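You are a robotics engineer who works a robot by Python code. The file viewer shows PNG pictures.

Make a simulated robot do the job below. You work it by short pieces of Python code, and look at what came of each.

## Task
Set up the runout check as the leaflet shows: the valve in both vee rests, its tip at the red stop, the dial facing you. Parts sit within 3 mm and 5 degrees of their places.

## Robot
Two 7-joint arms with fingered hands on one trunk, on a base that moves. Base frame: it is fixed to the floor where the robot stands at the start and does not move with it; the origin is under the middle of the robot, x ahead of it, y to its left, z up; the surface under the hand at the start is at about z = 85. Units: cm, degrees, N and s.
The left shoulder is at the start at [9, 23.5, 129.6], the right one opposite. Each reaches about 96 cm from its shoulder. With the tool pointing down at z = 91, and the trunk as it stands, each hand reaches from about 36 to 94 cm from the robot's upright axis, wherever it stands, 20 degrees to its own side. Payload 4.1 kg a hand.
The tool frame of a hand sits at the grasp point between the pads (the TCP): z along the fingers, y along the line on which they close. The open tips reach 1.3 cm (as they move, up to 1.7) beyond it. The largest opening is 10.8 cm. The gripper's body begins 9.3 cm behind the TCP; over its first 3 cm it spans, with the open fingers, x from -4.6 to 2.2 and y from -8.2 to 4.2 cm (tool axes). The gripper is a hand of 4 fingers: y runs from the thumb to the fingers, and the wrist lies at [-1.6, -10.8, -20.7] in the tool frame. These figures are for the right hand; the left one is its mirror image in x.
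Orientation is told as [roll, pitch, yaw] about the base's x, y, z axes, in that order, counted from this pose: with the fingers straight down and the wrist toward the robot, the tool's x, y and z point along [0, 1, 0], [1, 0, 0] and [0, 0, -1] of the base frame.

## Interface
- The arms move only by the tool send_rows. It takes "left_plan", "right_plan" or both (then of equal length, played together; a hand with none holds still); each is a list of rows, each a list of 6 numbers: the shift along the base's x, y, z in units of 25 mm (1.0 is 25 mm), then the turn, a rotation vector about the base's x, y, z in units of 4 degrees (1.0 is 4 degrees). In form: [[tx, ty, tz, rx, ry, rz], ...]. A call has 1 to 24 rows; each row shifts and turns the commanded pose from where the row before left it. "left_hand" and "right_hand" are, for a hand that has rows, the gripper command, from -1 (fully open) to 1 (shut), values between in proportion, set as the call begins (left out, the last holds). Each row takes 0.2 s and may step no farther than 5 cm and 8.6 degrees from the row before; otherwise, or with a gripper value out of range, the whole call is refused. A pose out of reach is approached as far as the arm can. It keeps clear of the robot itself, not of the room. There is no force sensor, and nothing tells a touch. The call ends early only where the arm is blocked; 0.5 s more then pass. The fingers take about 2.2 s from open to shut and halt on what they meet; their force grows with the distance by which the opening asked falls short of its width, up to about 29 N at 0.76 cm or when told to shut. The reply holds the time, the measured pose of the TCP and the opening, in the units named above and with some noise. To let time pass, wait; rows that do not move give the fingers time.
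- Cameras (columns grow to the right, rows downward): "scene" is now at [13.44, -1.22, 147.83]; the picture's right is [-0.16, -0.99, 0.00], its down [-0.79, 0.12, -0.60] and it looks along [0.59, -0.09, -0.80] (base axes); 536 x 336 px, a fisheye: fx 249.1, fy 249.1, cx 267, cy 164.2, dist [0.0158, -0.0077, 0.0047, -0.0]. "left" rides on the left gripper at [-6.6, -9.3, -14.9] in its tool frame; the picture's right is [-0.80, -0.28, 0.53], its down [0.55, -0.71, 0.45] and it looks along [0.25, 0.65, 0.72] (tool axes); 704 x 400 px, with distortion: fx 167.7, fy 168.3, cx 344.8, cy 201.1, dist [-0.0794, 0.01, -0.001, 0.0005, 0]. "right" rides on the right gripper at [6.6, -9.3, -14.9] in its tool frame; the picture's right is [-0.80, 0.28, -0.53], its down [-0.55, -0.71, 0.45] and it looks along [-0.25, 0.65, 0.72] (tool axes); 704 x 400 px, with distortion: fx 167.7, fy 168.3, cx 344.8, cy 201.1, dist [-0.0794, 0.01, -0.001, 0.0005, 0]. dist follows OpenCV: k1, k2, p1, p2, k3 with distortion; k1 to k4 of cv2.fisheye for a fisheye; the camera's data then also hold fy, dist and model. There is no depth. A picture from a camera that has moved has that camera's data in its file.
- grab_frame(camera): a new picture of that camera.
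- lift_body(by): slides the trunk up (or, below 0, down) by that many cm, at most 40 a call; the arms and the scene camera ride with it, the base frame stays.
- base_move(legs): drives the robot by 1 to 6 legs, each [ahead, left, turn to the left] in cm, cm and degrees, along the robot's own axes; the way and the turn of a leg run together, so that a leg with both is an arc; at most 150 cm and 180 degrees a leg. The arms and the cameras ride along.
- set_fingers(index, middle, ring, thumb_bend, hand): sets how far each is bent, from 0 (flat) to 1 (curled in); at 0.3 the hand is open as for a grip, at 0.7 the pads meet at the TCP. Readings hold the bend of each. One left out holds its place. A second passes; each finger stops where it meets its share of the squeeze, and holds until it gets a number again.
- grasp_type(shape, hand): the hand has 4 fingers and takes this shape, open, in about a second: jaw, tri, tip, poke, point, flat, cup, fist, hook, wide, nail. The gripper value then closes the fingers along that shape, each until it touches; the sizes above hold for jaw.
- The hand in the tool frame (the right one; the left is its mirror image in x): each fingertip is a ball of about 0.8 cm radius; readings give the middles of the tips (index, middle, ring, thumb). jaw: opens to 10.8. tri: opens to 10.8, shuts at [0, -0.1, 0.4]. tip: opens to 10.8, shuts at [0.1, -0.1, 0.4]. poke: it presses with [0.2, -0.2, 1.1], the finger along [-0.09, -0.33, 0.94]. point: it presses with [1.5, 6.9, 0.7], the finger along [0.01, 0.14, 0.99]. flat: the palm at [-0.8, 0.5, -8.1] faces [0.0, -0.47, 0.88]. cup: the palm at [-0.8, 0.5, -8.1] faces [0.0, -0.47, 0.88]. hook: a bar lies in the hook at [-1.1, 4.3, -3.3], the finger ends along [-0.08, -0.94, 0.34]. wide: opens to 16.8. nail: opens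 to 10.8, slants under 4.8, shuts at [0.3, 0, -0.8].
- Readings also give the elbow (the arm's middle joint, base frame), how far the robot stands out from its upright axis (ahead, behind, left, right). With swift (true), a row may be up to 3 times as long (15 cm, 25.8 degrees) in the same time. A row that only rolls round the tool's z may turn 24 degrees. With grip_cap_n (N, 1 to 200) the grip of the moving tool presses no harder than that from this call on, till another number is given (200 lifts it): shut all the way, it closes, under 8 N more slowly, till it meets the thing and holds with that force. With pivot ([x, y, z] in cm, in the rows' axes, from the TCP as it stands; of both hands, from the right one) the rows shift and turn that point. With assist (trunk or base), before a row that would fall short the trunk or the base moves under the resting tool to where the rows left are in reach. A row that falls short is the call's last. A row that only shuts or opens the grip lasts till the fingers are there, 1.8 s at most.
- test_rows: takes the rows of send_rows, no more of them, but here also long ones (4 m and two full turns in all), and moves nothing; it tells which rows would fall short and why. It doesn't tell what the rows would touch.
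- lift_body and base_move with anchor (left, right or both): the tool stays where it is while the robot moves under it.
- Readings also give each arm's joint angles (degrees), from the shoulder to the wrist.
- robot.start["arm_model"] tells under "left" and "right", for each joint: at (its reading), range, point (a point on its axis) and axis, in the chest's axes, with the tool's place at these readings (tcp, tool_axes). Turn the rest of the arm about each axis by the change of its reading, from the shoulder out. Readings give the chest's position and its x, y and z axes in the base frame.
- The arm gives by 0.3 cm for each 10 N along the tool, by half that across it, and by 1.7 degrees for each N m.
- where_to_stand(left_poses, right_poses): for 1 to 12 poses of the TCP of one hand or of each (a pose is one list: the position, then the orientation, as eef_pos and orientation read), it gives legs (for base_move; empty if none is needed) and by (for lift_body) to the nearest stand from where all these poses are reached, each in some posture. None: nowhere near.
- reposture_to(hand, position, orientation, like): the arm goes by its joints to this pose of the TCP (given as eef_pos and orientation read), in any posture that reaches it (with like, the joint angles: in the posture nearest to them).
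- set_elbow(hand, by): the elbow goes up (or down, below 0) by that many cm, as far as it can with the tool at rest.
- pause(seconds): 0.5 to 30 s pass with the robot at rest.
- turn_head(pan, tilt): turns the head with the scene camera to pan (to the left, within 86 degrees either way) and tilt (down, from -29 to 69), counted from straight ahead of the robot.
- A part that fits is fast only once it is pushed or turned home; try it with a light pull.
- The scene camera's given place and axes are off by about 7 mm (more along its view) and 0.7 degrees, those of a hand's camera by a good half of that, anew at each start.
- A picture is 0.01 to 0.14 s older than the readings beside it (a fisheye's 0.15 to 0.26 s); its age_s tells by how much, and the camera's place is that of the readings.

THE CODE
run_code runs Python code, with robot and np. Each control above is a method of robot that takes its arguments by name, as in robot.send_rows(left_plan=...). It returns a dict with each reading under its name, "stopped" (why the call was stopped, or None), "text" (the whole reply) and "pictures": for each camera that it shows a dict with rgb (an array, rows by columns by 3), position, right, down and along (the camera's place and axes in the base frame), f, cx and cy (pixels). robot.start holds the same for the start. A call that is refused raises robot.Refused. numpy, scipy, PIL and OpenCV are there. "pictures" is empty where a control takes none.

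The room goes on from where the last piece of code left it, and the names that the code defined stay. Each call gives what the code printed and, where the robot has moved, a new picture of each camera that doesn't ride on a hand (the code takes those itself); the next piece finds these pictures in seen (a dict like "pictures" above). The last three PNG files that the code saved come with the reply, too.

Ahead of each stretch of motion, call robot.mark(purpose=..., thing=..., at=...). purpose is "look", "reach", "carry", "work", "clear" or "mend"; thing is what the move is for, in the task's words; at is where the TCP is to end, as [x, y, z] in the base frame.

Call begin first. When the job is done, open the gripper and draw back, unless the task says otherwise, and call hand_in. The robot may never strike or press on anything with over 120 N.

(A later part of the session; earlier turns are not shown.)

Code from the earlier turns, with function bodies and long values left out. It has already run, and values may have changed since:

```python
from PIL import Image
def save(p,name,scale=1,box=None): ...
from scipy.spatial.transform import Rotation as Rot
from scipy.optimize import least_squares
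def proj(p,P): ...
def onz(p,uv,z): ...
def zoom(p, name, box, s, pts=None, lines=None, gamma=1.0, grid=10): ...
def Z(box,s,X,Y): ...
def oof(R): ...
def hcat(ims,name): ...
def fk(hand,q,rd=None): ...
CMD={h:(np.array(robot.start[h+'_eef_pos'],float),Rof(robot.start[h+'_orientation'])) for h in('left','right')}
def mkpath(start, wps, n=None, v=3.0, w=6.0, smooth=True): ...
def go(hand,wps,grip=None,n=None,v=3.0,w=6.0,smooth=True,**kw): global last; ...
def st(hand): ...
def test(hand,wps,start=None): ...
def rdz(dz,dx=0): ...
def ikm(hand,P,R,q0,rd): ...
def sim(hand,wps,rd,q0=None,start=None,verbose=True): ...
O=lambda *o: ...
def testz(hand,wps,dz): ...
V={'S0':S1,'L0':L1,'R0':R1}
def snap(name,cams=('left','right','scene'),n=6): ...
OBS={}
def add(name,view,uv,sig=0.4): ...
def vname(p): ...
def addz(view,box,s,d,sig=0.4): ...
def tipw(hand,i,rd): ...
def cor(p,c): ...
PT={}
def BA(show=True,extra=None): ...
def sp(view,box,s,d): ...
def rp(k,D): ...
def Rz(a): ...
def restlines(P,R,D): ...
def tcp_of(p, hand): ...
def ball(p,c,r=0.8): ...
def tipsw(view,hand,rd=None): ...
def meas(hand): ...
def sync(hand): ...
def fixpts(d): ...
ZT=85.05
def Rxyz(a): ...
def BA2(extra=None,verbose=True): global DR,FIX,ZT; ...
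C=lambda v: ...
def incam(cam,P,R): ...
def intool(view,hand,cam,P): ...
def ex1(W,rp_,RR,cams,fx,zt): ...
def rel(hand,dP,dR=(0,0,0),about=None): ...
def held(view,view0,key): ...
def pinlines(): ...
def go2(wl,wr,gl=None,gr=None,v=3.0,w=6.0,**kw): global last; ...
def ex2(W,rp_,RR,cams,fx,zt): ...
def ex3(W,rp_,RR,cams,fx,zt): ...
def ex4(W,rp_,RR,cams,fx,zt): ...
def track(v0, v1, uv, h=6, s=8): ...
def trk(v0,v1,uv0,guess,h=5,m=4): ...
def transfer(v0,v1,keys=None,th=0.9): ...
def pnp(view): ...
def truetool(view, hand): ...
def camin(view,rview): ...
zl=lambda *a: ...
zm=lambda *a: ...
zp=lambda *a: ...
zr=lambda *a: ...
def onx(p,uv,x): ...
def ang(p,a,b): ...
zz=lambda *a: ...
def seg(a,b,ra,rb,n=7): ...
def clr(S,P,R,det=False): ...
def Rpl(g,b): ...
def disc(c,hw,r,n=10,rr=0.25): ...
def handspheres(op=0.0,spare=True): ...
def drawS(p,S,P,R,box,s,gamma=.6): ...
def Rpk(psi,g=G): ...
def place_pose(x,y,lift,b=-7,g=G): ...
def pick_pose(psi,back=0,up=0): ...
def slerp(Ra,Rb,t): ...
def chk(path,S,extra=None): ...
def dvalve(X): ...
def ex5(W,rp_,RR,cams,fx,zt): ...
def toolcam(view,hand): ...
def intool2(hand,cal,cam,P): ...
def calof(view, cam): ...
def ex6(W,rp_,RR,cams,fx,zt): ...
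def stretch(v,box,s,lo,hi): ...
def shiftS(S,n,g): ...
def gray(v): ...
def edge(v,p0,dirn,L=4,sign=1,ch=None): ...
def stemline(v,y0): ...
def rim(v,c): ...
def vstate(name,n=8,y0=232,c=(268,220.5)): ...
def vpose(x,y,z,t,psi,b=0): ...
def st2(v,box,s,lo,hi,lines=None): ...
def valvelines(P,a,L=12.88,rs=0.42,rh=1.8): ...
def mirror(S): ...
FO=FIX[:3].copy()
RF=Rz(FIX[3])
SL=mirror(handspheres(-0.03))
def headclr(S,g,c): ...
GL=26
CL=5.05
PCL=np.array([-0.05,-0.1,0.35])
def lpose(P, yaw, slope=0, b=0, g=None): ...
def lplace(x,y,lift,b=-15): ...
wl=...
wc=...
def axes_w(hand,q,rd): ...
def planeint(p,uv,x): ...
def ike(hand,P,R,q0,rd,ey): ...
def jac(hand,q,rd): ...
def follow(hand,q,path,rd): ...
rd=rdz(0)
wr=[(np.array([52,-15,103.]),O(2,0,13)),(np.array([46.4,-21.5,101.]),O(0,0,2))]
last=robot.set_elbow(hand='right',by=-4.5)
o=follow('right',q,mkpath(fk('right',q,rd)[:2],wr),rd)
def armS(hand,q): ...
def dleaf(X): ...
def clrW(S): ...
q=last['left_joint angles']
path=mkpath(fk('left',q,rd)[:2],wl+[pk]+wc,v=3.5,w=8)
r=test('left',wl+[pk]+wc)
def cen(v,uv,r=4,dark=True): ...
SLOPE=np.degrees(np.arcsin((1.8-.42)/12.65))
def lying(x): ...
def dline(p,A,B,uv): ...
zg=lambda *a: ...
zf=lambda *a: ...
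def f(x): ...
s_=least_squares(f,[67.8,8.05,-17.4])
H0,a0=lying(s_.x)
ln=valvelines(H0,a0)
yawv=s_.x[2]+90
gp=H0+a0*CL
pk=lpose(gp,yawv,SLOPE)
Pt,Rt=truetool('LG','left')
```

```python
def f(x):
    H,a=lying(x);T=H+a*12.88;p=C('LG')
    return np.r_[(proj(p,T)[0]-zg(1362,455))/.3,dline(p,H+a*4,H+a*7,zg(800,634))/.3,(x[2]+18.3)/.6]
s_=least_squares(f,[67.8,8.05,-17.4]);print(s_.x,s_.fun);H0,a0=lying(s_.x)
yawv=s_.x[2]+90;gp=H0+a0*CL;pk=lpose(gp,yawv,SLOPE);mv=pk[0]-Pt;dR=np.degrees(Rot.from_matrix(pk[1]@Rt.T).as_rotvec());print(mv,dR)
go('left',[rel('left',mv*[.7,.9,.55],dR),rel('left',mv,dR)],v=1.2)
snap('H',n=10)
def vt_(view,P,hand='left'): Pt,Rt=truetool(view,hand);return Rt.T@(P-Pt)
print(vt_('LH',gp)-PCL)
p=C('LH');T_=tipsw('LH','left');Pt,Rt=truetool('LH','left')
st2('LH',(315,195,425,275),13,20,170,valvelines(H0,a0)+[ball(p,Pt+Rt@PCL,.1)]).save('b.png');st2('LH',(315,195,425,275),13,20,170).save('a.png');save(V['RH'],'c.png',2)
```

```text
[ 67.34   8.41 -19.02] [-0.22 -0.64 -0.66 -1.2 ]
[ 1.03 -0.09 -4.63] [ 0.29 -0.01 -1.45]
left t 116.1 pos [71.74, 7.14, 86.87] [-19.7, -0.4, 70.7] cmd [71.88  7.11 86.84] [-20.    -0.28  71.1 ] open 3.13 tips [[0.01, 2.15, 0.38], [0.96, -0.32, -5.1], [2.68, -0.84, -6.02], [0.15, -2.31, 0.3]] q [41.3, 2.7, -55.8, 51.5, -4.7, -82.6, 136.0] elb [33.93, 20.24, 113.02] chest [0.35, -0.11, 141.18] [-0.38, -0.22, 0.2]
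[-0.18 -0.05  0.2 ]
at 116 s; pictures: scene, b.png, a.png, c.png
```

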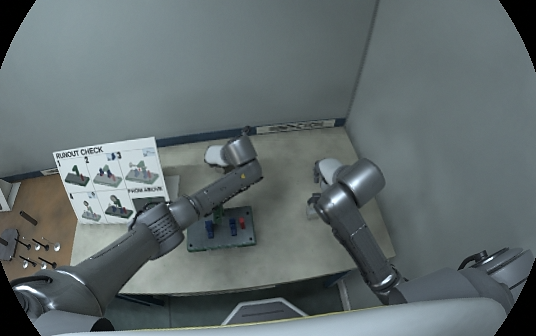

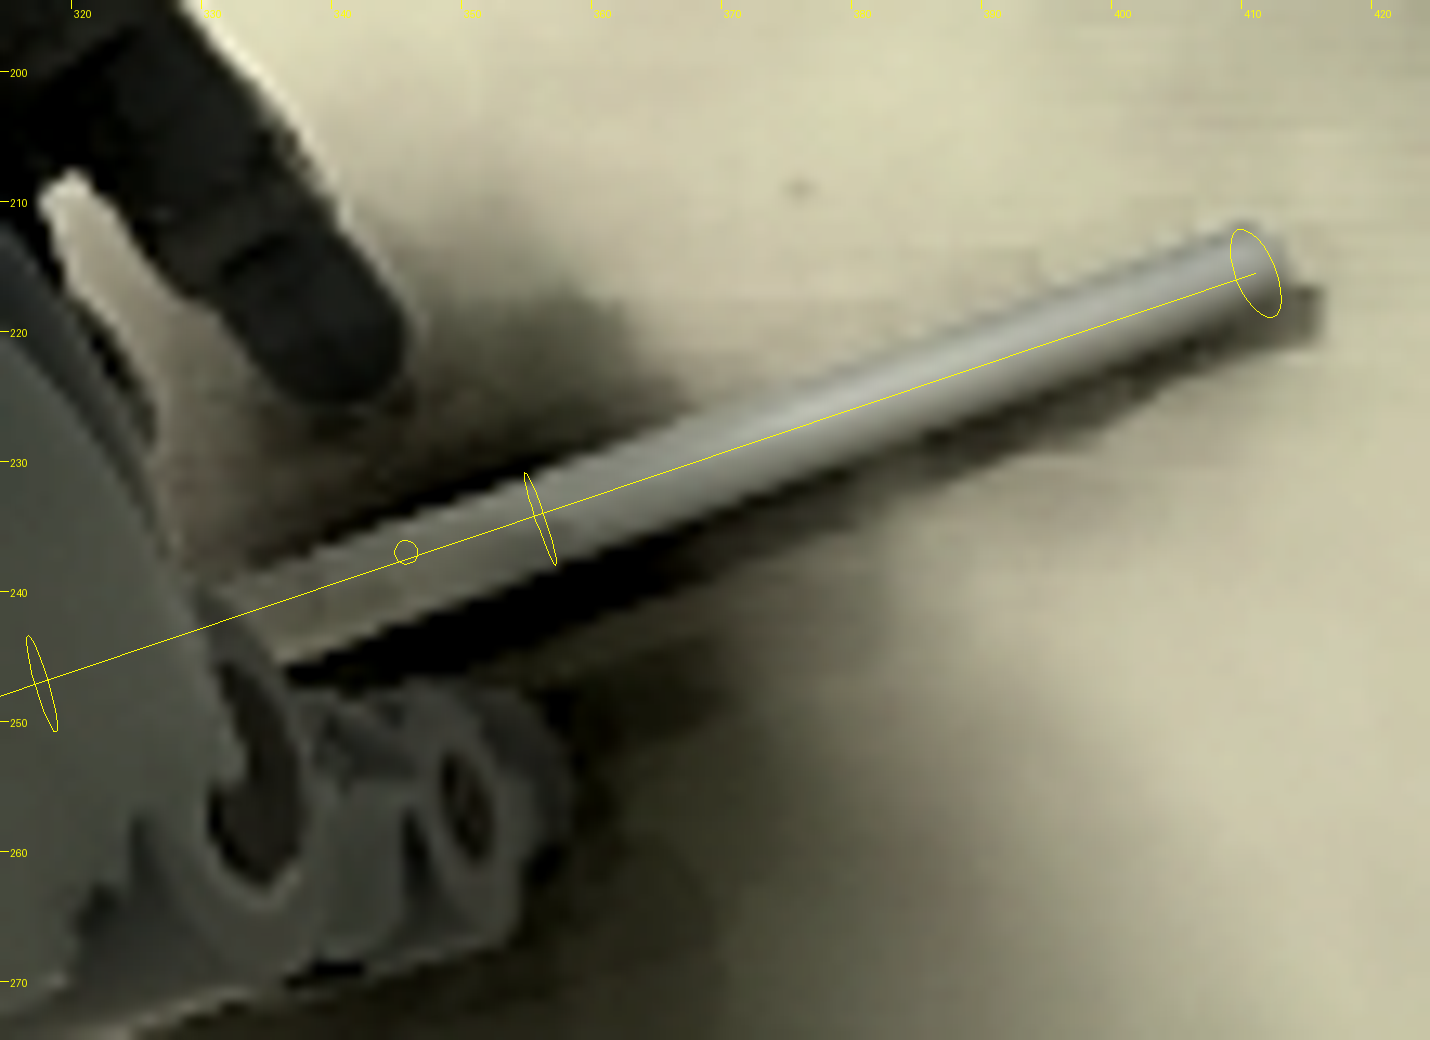

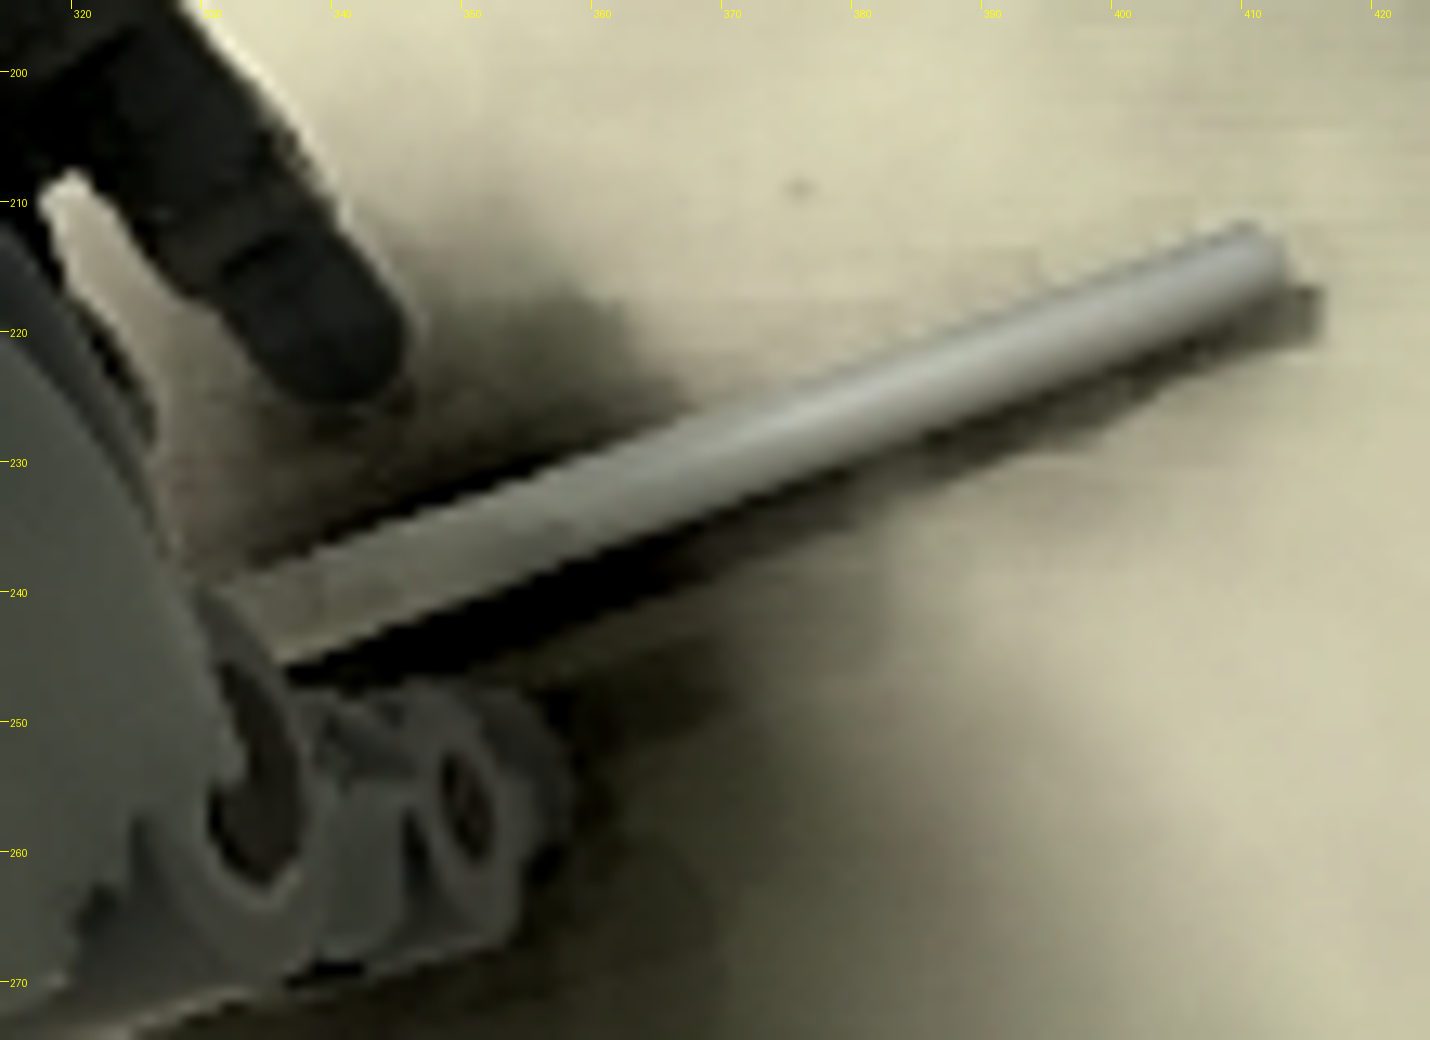

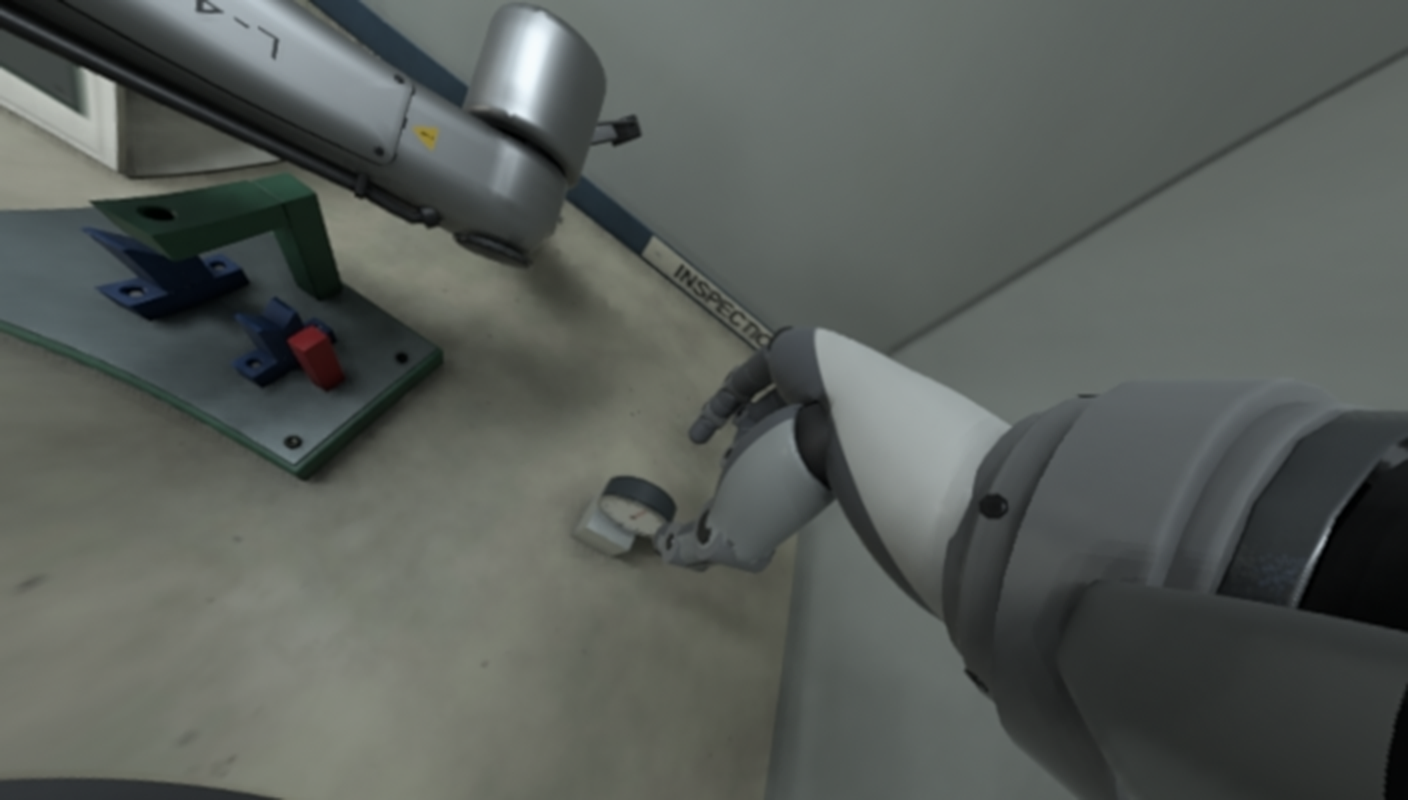

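```python
snap('I')
Pt,Rt=truetool('LI','left')
print(Pt,oof(Rt),PCL,gp,H0,a0,yawv,SLOPE,GL)
p=C('LI')
tp=np.array(last['left_fingertips'])@Rt.T+Pt
pc=Pt+Rt@PCL
lines=[ball(p,tp[0]),ball(p,tp[3]),ball(p,pc,0.1)]+valvelines(H0,a0)
zoom(p,'a.png',(260,150,460,320),5,lines=lines)
zoom(p,'b.png',(260,150,460,320),5)
Image.fromarray(V['SI']['rgb']).resize((1072,672),Image.BICUBIC).save('c.png')
print(tp,pc)
print(wc)
```

```text
[71.75  7.05 86.89] [-19.79  -0.26  70.92] [-0.05 -0.1   0.35] [72.09  6.78 86.45] [67.34  8.41 87.  ] [ 0.94 -0.32 -0.11] 70.9828775169258 6.262913126139387 26
[[72.57  9.04 86.54]
 [69.16  7.58 91.36]
 [67.16  7.72 91.64]
 [70.96  4.88 86.54]] [71.88  6.9  86.58]
[(array([72.49,  6.69, 87.97]), array([[-0.9 ,  0.3 ,  0.33],
       [ 0.28,  0.95, -0.1 ],
       [-0.34,  0.  , -0.94]])), (array([62.92,  9.69, 96.3 ]), array([[-0.71,  0.64,  0.3 ],
       [ 0.59,  0.77, -0.25],
       [-0.39,  0.  , -0.92]])), (array([50.05, 11.22, 98.59]), array([[-0.23,  0.97,  0.11],
       [ 0.87,  0.26, -0.42],
       [-0.44,  0.  , -0.9 ]])), (array([40.63, 10.7 , 98.58]), array([[-0.09,  0.99, -0.11],
       [ 0.9 ,  0.03, -0.44],
       [-0.43, -0.14, -0.89]])), (array([39.17, 10.26, 93.56]), array([[-0.12,  0.97, -0.23],
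       [ 0.9 ,  0.01, -0.44],
       [-0.42, -0.26, -0.87]])), (array([44.17, 10.31, 93.56]), array([[-0.12,  0.97, -0.23],
       [ 0.9 ,  0.01, -0.44],
       [-0.42, -0.26, -0.87]])), (array([44.17, 10.16, 92.36]), array([[-0.12,  0.97, -0.23],
       [ 0.9 ,  0.01, -0.44],
       [-0.42, -0.26, -0.87]]))]
at 116 s; pictures: a.png, b.png, c.png
```

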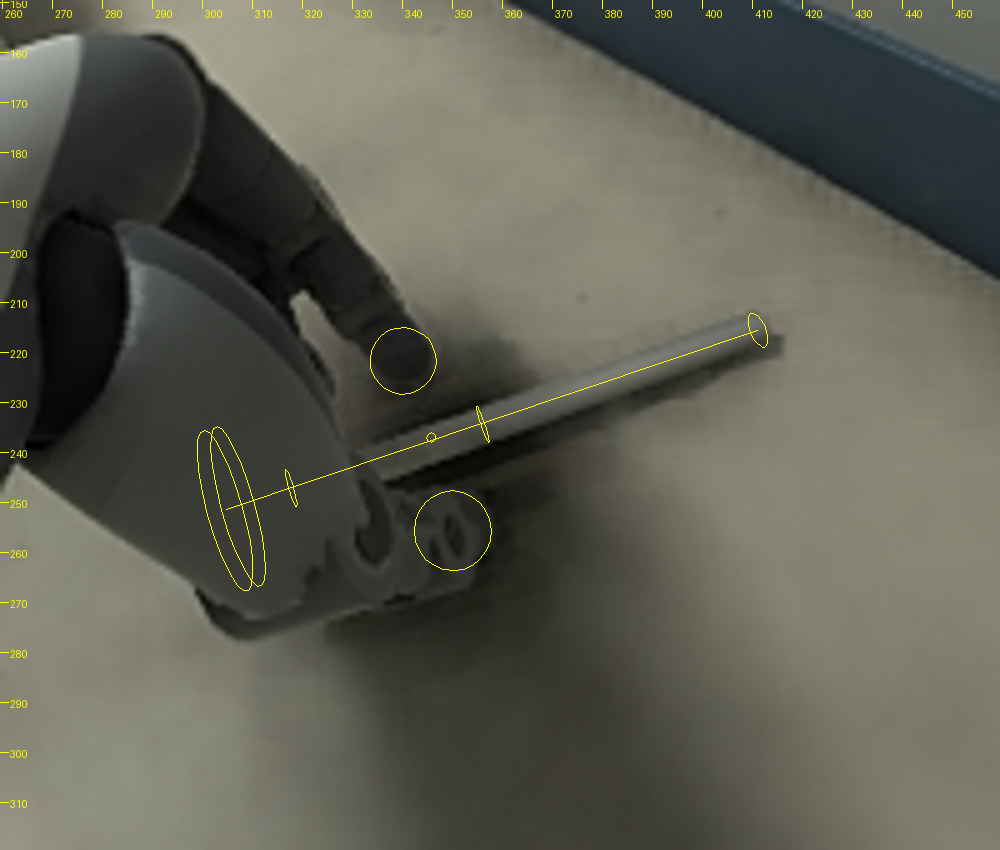

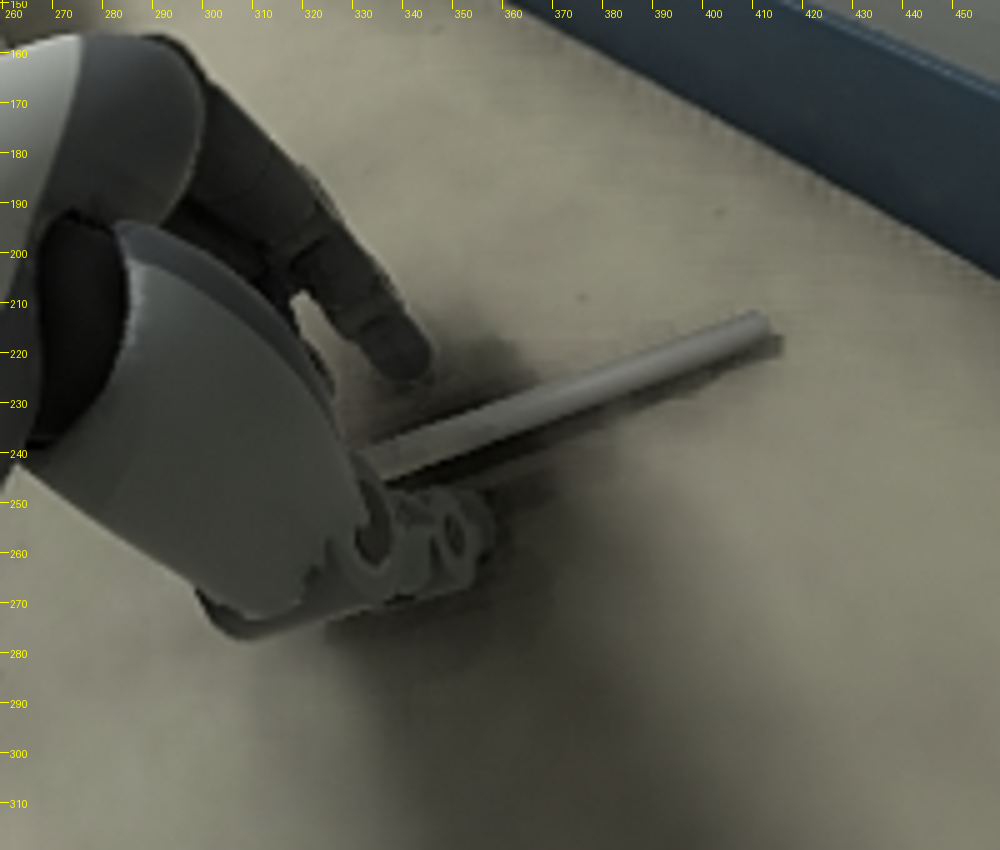

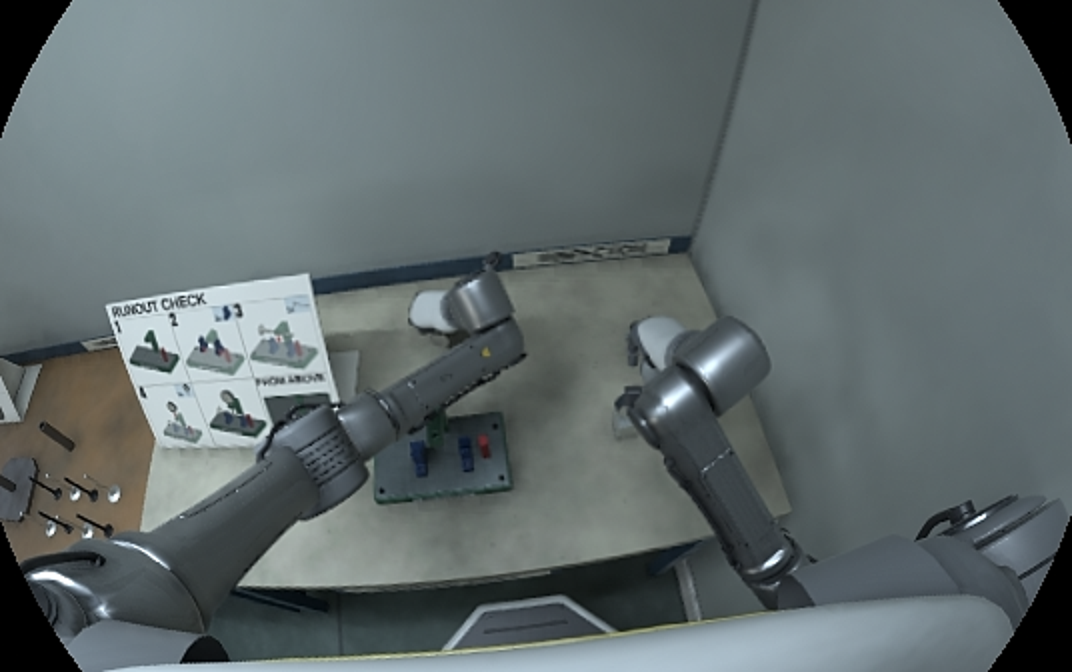

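```python
robot.mark(purpose='mend',thing='valve',at=[72.1,7.05,86.7])
go('left',[rel('left',0.25*a0+np.array([0,0,-0.12]))],grip=0.72,n=4,grip_cap_n=7)
snap('J',('left','right'))
Pt,Rt=truetool('LJ','left')
p=C('LJ')
tp=np.array(last['left_fingertips'])@Rt.T+Pt
pc=Pt+Rt@PCL
lines=[ball(p,tp[0]),ball(p,tp[3]),ball(p,pc,0.1)]+valvelines(H0,a0)
zoom(p,'a.png',(290,190,430,290),7,lines=lines)
s=(pc-H0)@a0;print(s,(H0+a0*s-pc),(H0+a0*s-pc)@Rt,tp)
```

```text
left t 118.2 pos [71.9, 7.02, 86.67] [-19.7, -0.4, 70.7] cmd [72.11  7.03 86.69] [-20.    -0.28  71.1 ] open 1.29 tips [[-0.08, 1.54, 0.42], [0.92, -0.38, -5.14], [2.68, -0.85, -5.89], [0.01, -1.55, 0.25]] q [41.6, 2.5, -55.8, 50.5, -4.6, -82.0, 136.1] elb [33.69, 20.05, 113.39] chest [0.35, -0.1, 141.18] [-0.38, -0.22, 0.2]
5.0380347096925675 [-0.09 -0.25 -0.01] [ 0.   -0.27  0.01] [[72.75  8.57 86.42]
 [69.45  7.65 91.3 ]
 [67.49  7.84 91.41]
 [71.6   5.69 86.53]]
at 118 s; pictures: scene, a.png
```

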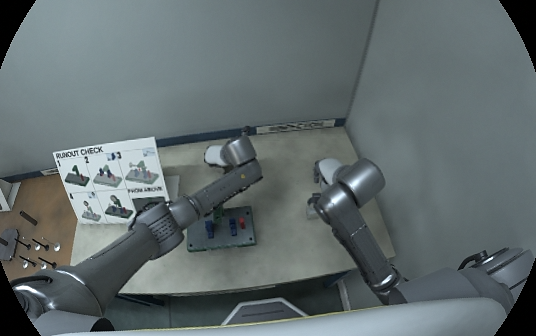

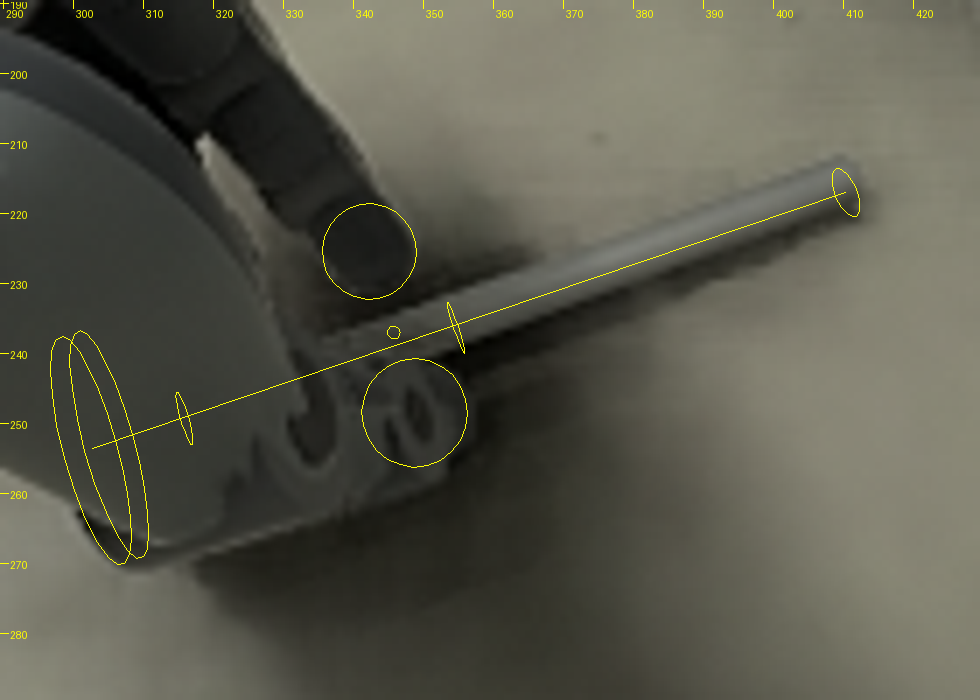

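```python
go('left',[CMD['left']],grip=0.85,n=3,grip_cap_n=7)
snap('K',('left',))
def pv(view,name='a.png',box=(290,190,430,290),s=7,hand='left'):
    p=toolcam(view,hand);tp=np.array(last[hand+'_fingertips'])
    m=(tp[0]+tp[3])/2
    im=zoom(p,name,box,s,lines=[ball(p,tp[0]),ball(p,tp[3]),ball(p,m,0.08)],gamma=0.8)
    print('tipdist',np.linalg.norm(tp[0]-tp[3]),'mid',m,proj(p,np.array([m])))
    return im
pv('LK')
```

```text
left t 119.7 pos [71.89, 7.02, 86.69] [-19.7, -0.4, 70.7] cmd [72.11  7.03 86.69] [-20.    -0.28  71.1 ] open 0.95 tips [[-0.17, 0.97, 0.26], [0.9, -0.4, -6.05], [2.68, -0.71, -6.81], [0.02, -0.96, 0.21]] q [41.6, 2.5, -55.8, 50.6, -4.6, -82.0, 136.1] elb [33.69, 20.05, 113.39] chest [0.35, -0.1, 141.18] [-0.38, -0.22, 0.2]
tipdist 1.939974226632921 mid [-0.08  0.01  0.23] [[345.12 235.79]]
at 120 s; pictures: scene, a.png
```

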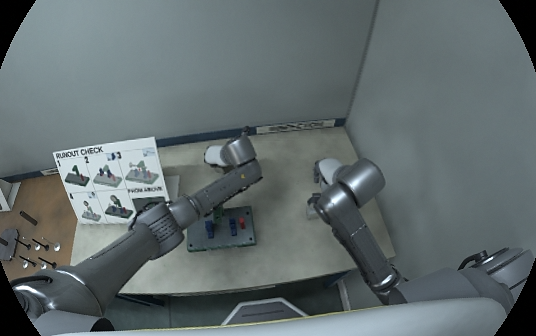

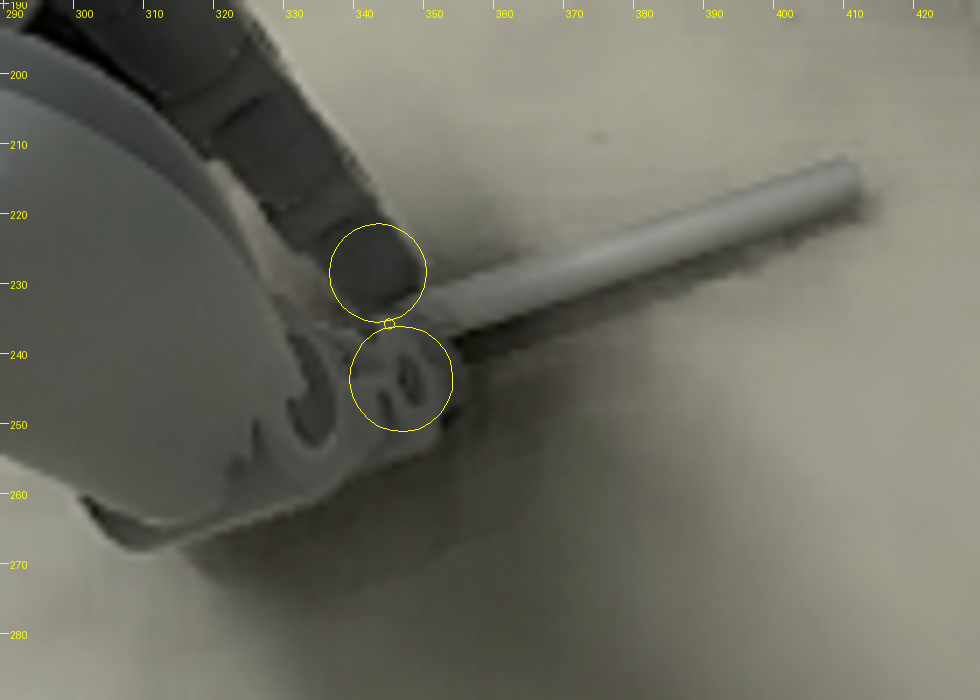

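```python
r=robot.grab_frame(camera='left');print([k for k in r.keys()])
```

```text
['stopped', 'text', 'taken', 'pictures']
at 120 s; pictures: none, as the robot has not moved
```

```python
def rdavg(hand,n=3):
    global last
    T=[];Op=[];B=[]
    for i in range(n):
        last=robot.pause(seconds=0.5);T.append(last[hand+'_fingertips']);Op.append(last[hand+'_opening']);B.append(last[hand+'_bend'])
    T=np.array(T);print('open',Op,'bend',B);print(T[:,0],T[:,3]);last[hand+'_fingertips']=T.mean(0).tolist();return T.mean(0)
tp=rdavg('left',3)
snap('K',('left',),12)
def stemline(view,us,v_of,L=4,sg=1):
    pts=[];ws=[]
    for u in us:
        v=v_of(u)
        a=edge(view,(u,v-3.7),(0,1),L=2.5,sign=-1 if sg>0 else 1);b=edge(view,(u,v+3.7),(0,1),L=2.5,sign=-1)
        pts.append((u,a[1],b[1]))
    return np.array(pts)
g=gray('LK')
for u in (356,362,370,380,390,400):
    v=int(237.3-0.34*(u-345));print(u,v-7,np.round(g[v-7:v+9,u]).astype(int))
im=pv('LK',None,(325,212,375,258),18);im2=st2('LK',(325,212,375,258),18,20,130);save(hcat([im,im2]),'a.png') if False else None
im.save('a.png');im2.save('b.png')
```

```text
open [1.07, 0.92, 0.62] bend [[0.7, 1.0, 1.0, 0.67], [0.7, 1.0, 1.0, 0.67], [0.68, 0.98, 1.0, 0.68]]
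[[-0.28  0.83  0.35]
 [-0.22  0.96  0.4 ]
 [-0.11  0.95  0.37]] [[ 0.02 -0.96  0.21]
 [ 0.02 -0.96  0.21]
 [-0.15 -1.1   0.39]]
356 226 [66 62 55 58 91 87 85 83 75 72 61 36  6 10 10 11]
362 224 [88 71 56 60 99 96 96 91 82 78 68 43  9 15 20 19]
370 221 [119 114 113 111 103 105 116 114 101  92  80  65  26  32  34  39]
380 218 [124 120 119 121 107 119 132 127 112  98  83  61  35  42  50  53]
390 215 [128 128 125 126 110 117 128 122 109  94  79  55  39  46  47  69]
400 211 [134 131 131 129 131 107 120 125 119 107  91  73  56  53  65  81]
tipdist 1.9299884858608756 mid [-0.12 -0.05  0.32] [[345.98 236.21]]
at 121 s; pictures: scene, a.png, b.png
```

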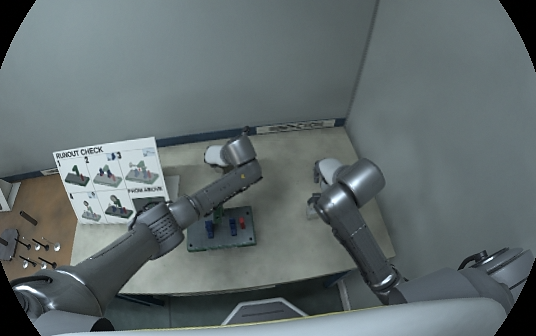

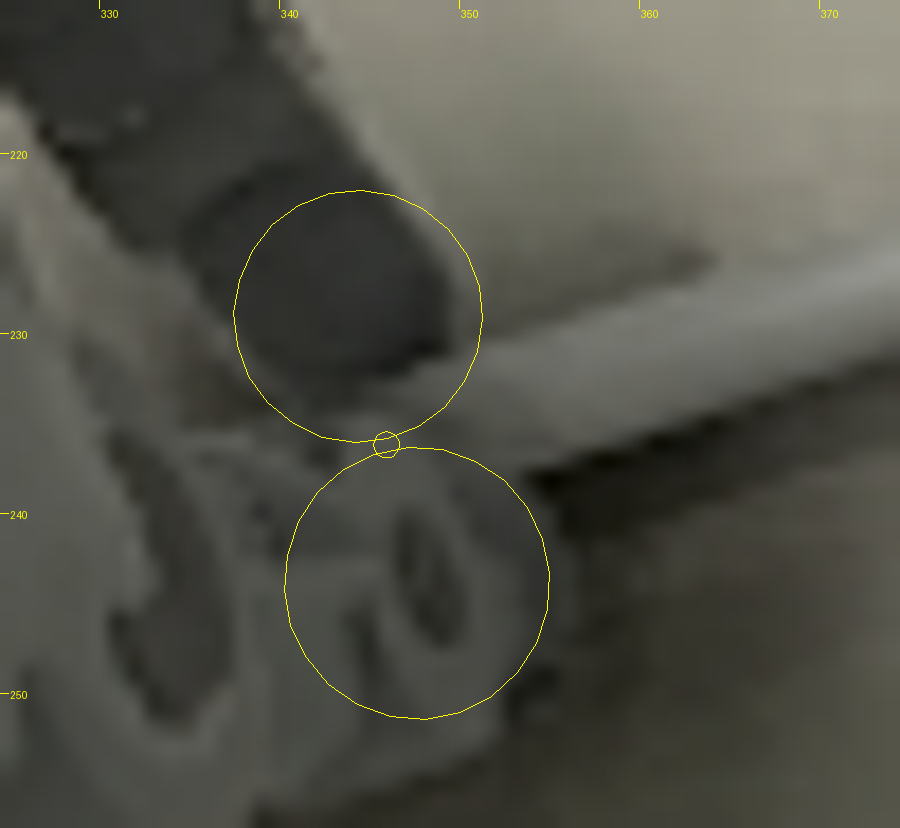

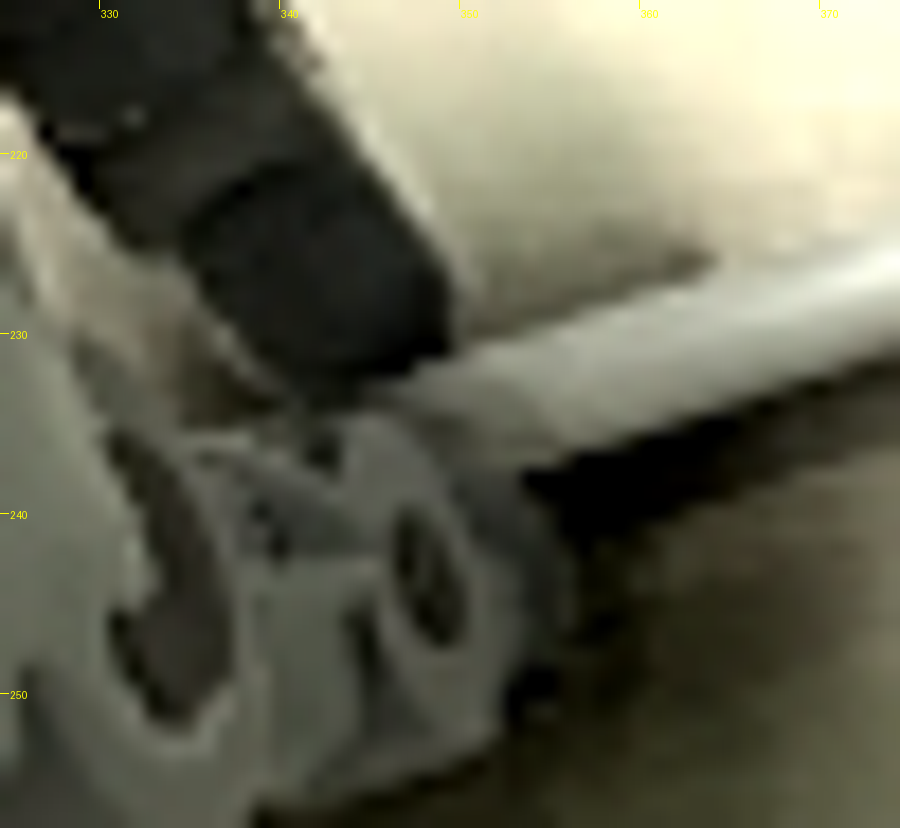

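```python
go('left',[CMD['left']],grip=1.0,n=2,grip_cap_n=8)
snap('L',('left',),4)
i1=pv('LL',None,(320,200,420,260),9)
d=np.linalg.norm(np.array(last['left_fingertips'][0])-np.array(last['left_fingertips'][3]))
if d>1.6:
    go('left',[CMD['left']],grip=1.0,n=3,grip_cap_n=17)
snap('M',('left',),8)
i2=pv('LM',None,(320,200,420,260),9)
im=Image.new('RGB',(900,1080));im.paste(i1,(0,0));im.paste(i2,(0,540));im.save('a.png')
for v_ in('LL','LM'):
  g=gray(v_)
  for u in (356,362,400):
    v=int(237.3-0.34*(u-345));print(v_,u,v-7,np.round(g[v-7:v+9,u]).astype(int))
```

```text
left t 122.1 pos [72.01, 7.02, 86.88] [-19.7, -0.4, 70.8] cmd [72.11  7.03 86.69] [-20.    -0.28  71.1 ] open 0.45 tips [[-0.21, 0.89, 0.38], [0.9, -0.43, -5.75], [2.69, -0.63, -6.68], [-0.15, -1.1, 0.39]] q [41.6, 2.5, -55.8, 50.7, -4.6, -82.1, 136.1] elb [33.69, 20.05, 113.39] chest [0.31, -0.1, 141.18] [-0.38, -0.22, 0.2]
tipdist 1.9909294311953905 mid [-0.18 -0.11  0.39] [[346.86 236.55]]
left t 123.2 pos [72.09, 7.09, 87.21] [-20.1, -0.6, 70.8] cmd [72.11  7.03 86.69] [-20.    -0.28  71.1 ] open 0.54 tips [[-0.2, 0.49, 0.22], [0.89, -0.27, -6.22], [2.72, -0.47, -7.14], [-0.16, -0.55, 0.13]] q [41.7, 2.6, -55.7, 51.1, -4.7, -82.3, 136.0] elb [34.09, 20.02, 113.26] chest [0.3, -0.16, 141.05] [-0.38, -0.22, 0.2]
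tipdist 1.0446530524533015 mid [-0.18 -0.03  0.17] [[345.68 235.42]]
LL 356 226 [65 63 58 55 82 80 81 78 70 70 59 42  6  8  8 10]
LL 362 224 [84 75 61 58 84 91 93 89 79 75 65 54  9 14 17 19]
LL 400 211 [128 126 126 125 125  99 109 119 114 104  89  72  51  49  53  63]
LM 356 226 [85 84 80 77 77 71 66 76 66 60 56 51 52 44 31 15]
LM 362 224 [94 91 87 83 78 75 75 75 87 83 85 78 75 74 65 25]
LM 400 211 [130 128 128 127 129 129 129 124 123 124 122 117 108 122 126 116]
at 123 s; pictures: scene, a.png
```

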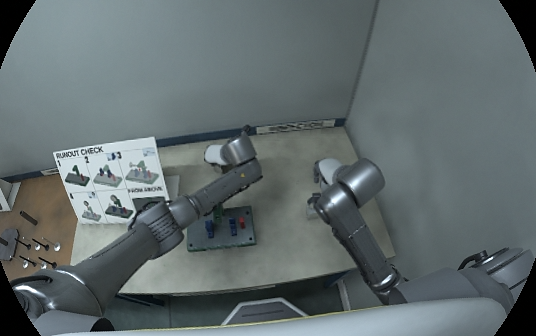

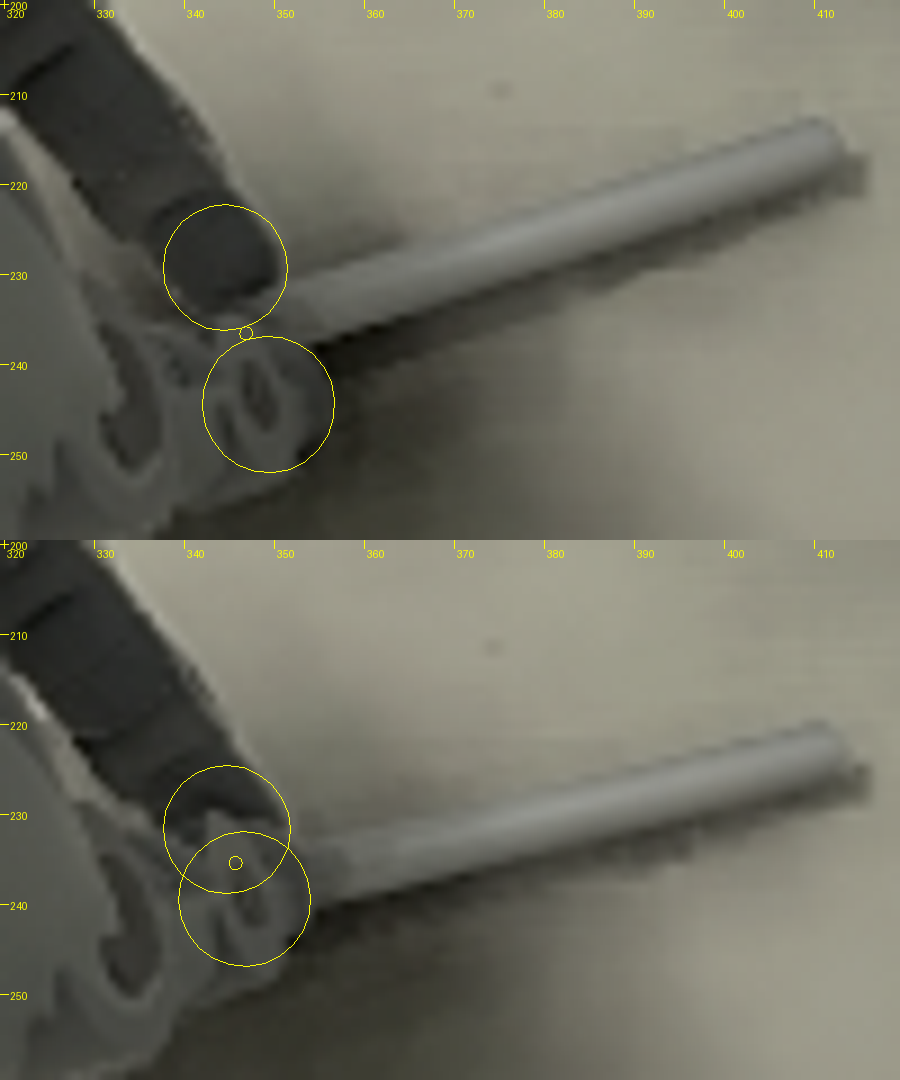

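```python
go('left',[CMD['left']],grip=0.62,n=3,grip_cap_n=6)
snap('N',('left','right'),8)
im=pv('LN',None,(290,190,430,290),7);im.save('a.png')
for v_ in('LN',):
  g=gray(v_)
  for u in (356,362,380,400):
    v=int(240-0.3*(u-345));print(v_,u,v-7,np.round(g[v-7:v+9,u]).astype(int))
# earlier right hand grip for comparison
ims=[]
for v_ in ('Ry','Rz','Rz1','RA'):
    p=toolcam(v_,'right');ims.append(zoom(p,None,(305,195,385,275),6,lines=[ball(p,np.array([0.05,-0.1,0.35]),0.08)],gamma=0.7))
im=Image.new('RGB',(960,960))
for i,x in enumerate(ims): im.paste(x,(480*(i%2),480*(i//2)))
im.save('b.png')
```

```text
left t 124.6 pos [72.03, 7.17, 86.73] [-19.6, -0.4, 70.9] cmd [72.11  7.03 86.69] [-20.    -0.28  71.1 ] open 2.16 tips [[0.0, 1.79, 0.34], [0.92, -0.42, -5.08], [2.67, -0.62, -6.05], [0.01, -1.95, 0.34]] q [41.6, 2.4, -55.8, 50.4, -4.6, -81.9, 136.1] elb [33.66, 19.66, 112.73] chest [0.46, -0.11, 141.2] [-0.38, -0.22, 0.2]
tipdist 3.740013368960063 mid [ 0.01 -0.08  0.34] [[345.27 237.06]]
LN 356 229 [31 22 90 87 83 76 73 68 64 46  7 11 11 13 18 24]
LN 362 227 [50 48 61 98 94 95 87 77 70 63 23 14 16 18 24 39]
LN 380 222 [123 123 123 103 112 129 128 108  95  79  57  37  47  48  55  59]
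LN 400 216 [126 124 120 118 110 110 122 124 113  98  85  66  47  51  64  83]
at 125 s; pictures: scene, a.png, b.png
```

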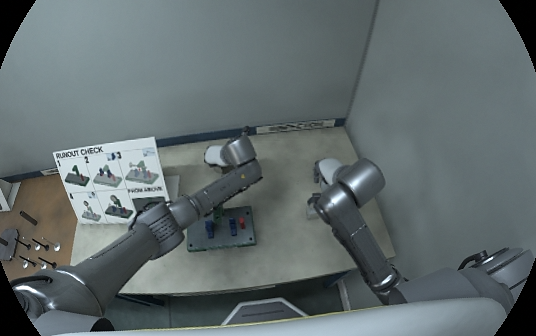

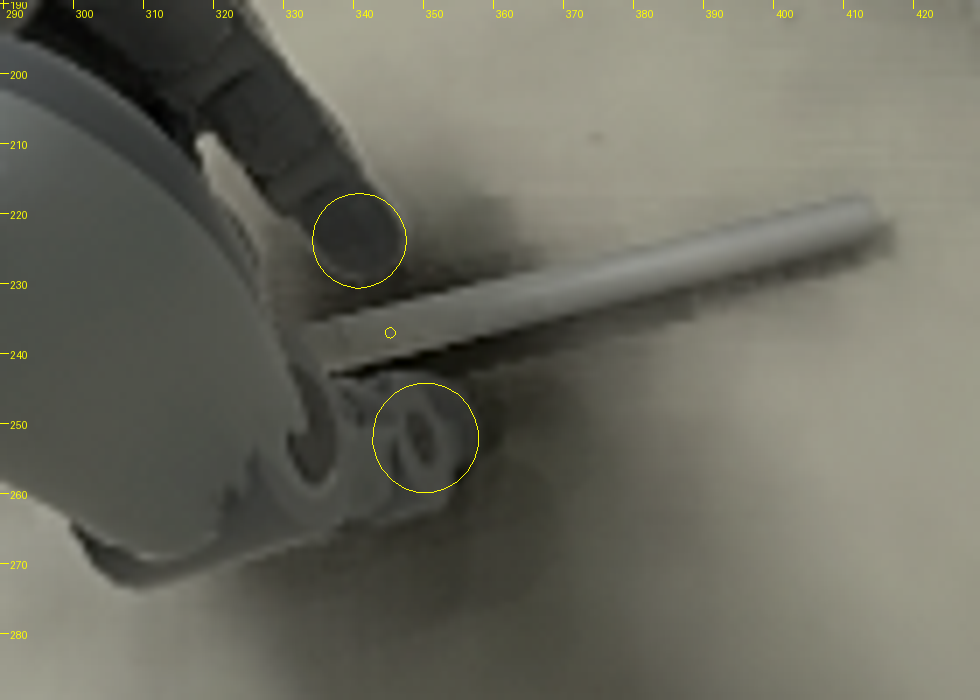

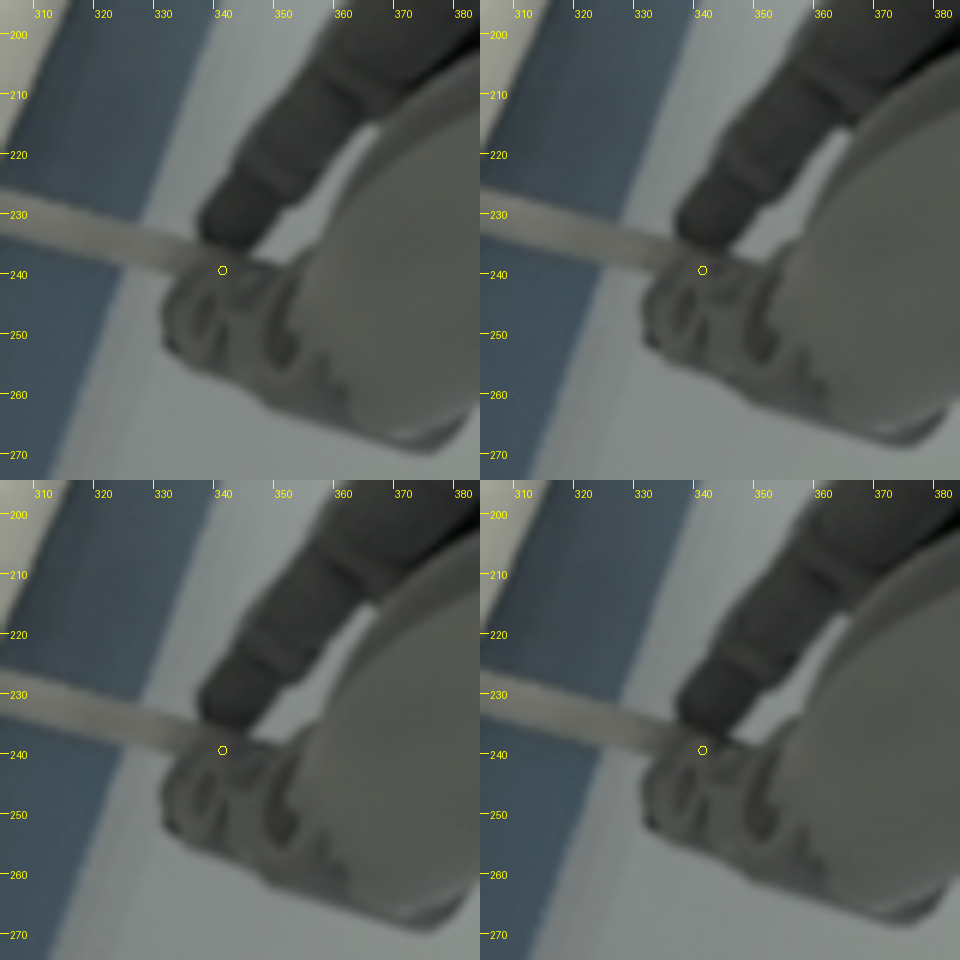

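```python
# pose of the camera: use the static spot on the table to relate views
for v_ in('LI','LJ','LK','LL','LM','LN'):
    Pt,Rt=truetool(v_,'left');
    g=gray(v_);from scipy.ndimage import gaussian_filter as gf
    G=gf(g,1.0)-gf(g,4);sub=G[203:216,368:382];i,j=np.unravel_index(sub.argmin(),sub.shape)
    w=np.clip(-G[203+i-2:203+i+3,368+j-2:368+j+3],0,None)**2;yy,xx=np.mgrid[-2:3,-2:3];uv=np.array([368+j+(w*xx).sum()/w.sum(),203+i+(w*yy).sum()/w.sum()])
    print(v_,Pt,oof(Rt),uv,onz(C(v_),uv,ZT))
p=C('LN')
T=onz(p,(412.3,220.6),ZT+0.42);M=onz(p,(356,234.4),86.34);print(T,M,np.degrees(np.arctan2(*(T-M)[[1,0]])),np.linalg.norm(T-M))
p=C('LK')
T0=onz(p,(410.3,215.6),ZT+0.42);M0=onz(p,(356,233.3),86.34);print(T0,M0,np.degrees(np.arctan2(*(T0-M0)[[1,0]])),np.linalg.norm(T0-M0))
```

```text
LI [71.75  7.05 86.89] [-19.79  -0.26  70.92] [376.1  209.16] [77.37  8.1  85.19]
LJ [72.04  7.18 86.78] [-19.72  -0.31  70.8 ] [375.06 209.29] [77.51  8.24 85.19]
LK [71.94  7.04 86.79] [-19.77  -0.23  70.8 ] [375.1  209.38] [77.41  8.09 85.19]
LL [71.94  7.06 86.79] [-19.76  -0.23  70.82] [375.2  209.55] [77.4   8.08 85.19]
LM [72.05  6.88 87.3 ] [-20.02  -0.38  70.86] [374.45 211.37] [77.48  8.08 85.19]
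LN [72.09  7.11 86.8 ] [-19.83  -0.36  70.87] [374.82 209.3 ] [77.55  8.22 85.19]
[79.3   3.71 85.61] [73.3   6.49 86.34] -24.84420174530734 6.656380706418553
[79.5   4.23 85.61] [73.23  6.52 86.34] -20.10289862332865 6.715771980350367
at 125 s; pictures: none, as the robot has not moved
```

```python
P,R=CMD['left'];pcw=P+R@PCL
robot.mark(purpose='mend',thing='valve',at=[72.1,7.05,86.47])
go('left',[rel('left',[0,0,-0.22],(0,0,-5.3),about=pcw)],grip=0.74,n=3,grip_cap_n=5)
snap('O',('left',),8)
def stemv(view,us=(358,366,374,382,390,398),v0=237.0,sl=-0.33):
    # centreline from the (sharp) lower edge and upper edge
    g=gray(view);out=[]
    for u in us:
        v=v0+sl*(u-345.5);b=edge(view,(u,v+3.8),(0,1),L=3,sign=-1);out.append(b)
    out=np.array(out);k=np.polyfit(out[:,0]-345.5,out[:,1]-3.85+0.006*(out[:,0]-356),1);return k
def spot(v_,box=(203,216,368,382)):
    g=gray(v_);G=gf(g,1.0)-gf(g,4);sub=G[box[0]:box[1],box[2]:box[3]];i,j=np.unravel_index(sub.argmin(),sub.shape)
    w=np.clip(-G[box[0]+i-2:box[0]+i+3,box[2]+j-2:box[2]+j+3],0,None)**2;yy,xx=np.mgrid[-2:3,-2:3];return np.array([box[2]+j+(w*xx).sum()/w.sum(),box[0]+i+(w*yy).sum()/w.sum()])
print([ (v_,stemv(v_)) for v_ in ('LJ','LK','LL','LO')],spot('LO',(203,220,368,385)))
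pv('LO')
print(truetool('LO','left')[0])
```

```text
left t 125.6 pos [72.03, 7.18, 86.59] [-19.7, -0.1, 65.8] cmd [72.13  7.04 86.47] [-20.    -0.28  65.8 ] open 1.14 tips [[-0.18, 1.57, 0.55], [0.92, -0.42, -5.08], [2.67, -0.62, -6.05], [-0.02, -1.49, 0.38]] q [40.9, 4.8, -57.6, 53.6, -3.6, -79.5, 133.2] elb [33.88, 21.56, 113.01] chest [0.44, -0.08, 141.23] [-0.38, -0.22, 0.2]
[('LJ', array([ -0.37, 238.46])), ('LK', array([ -0.33, 236.64])), ('LL', array([ -0.33, 236.83])), ('LO', array([ -0.34, 235.94]))] [371.03 206.64]
tipdist 3.068892308309303 mid [-0.1   0.04  0.47] [[346.29 236.04]]
[72.03  6.87 86.63]
at 126 s; pictures: scene, a.png
```

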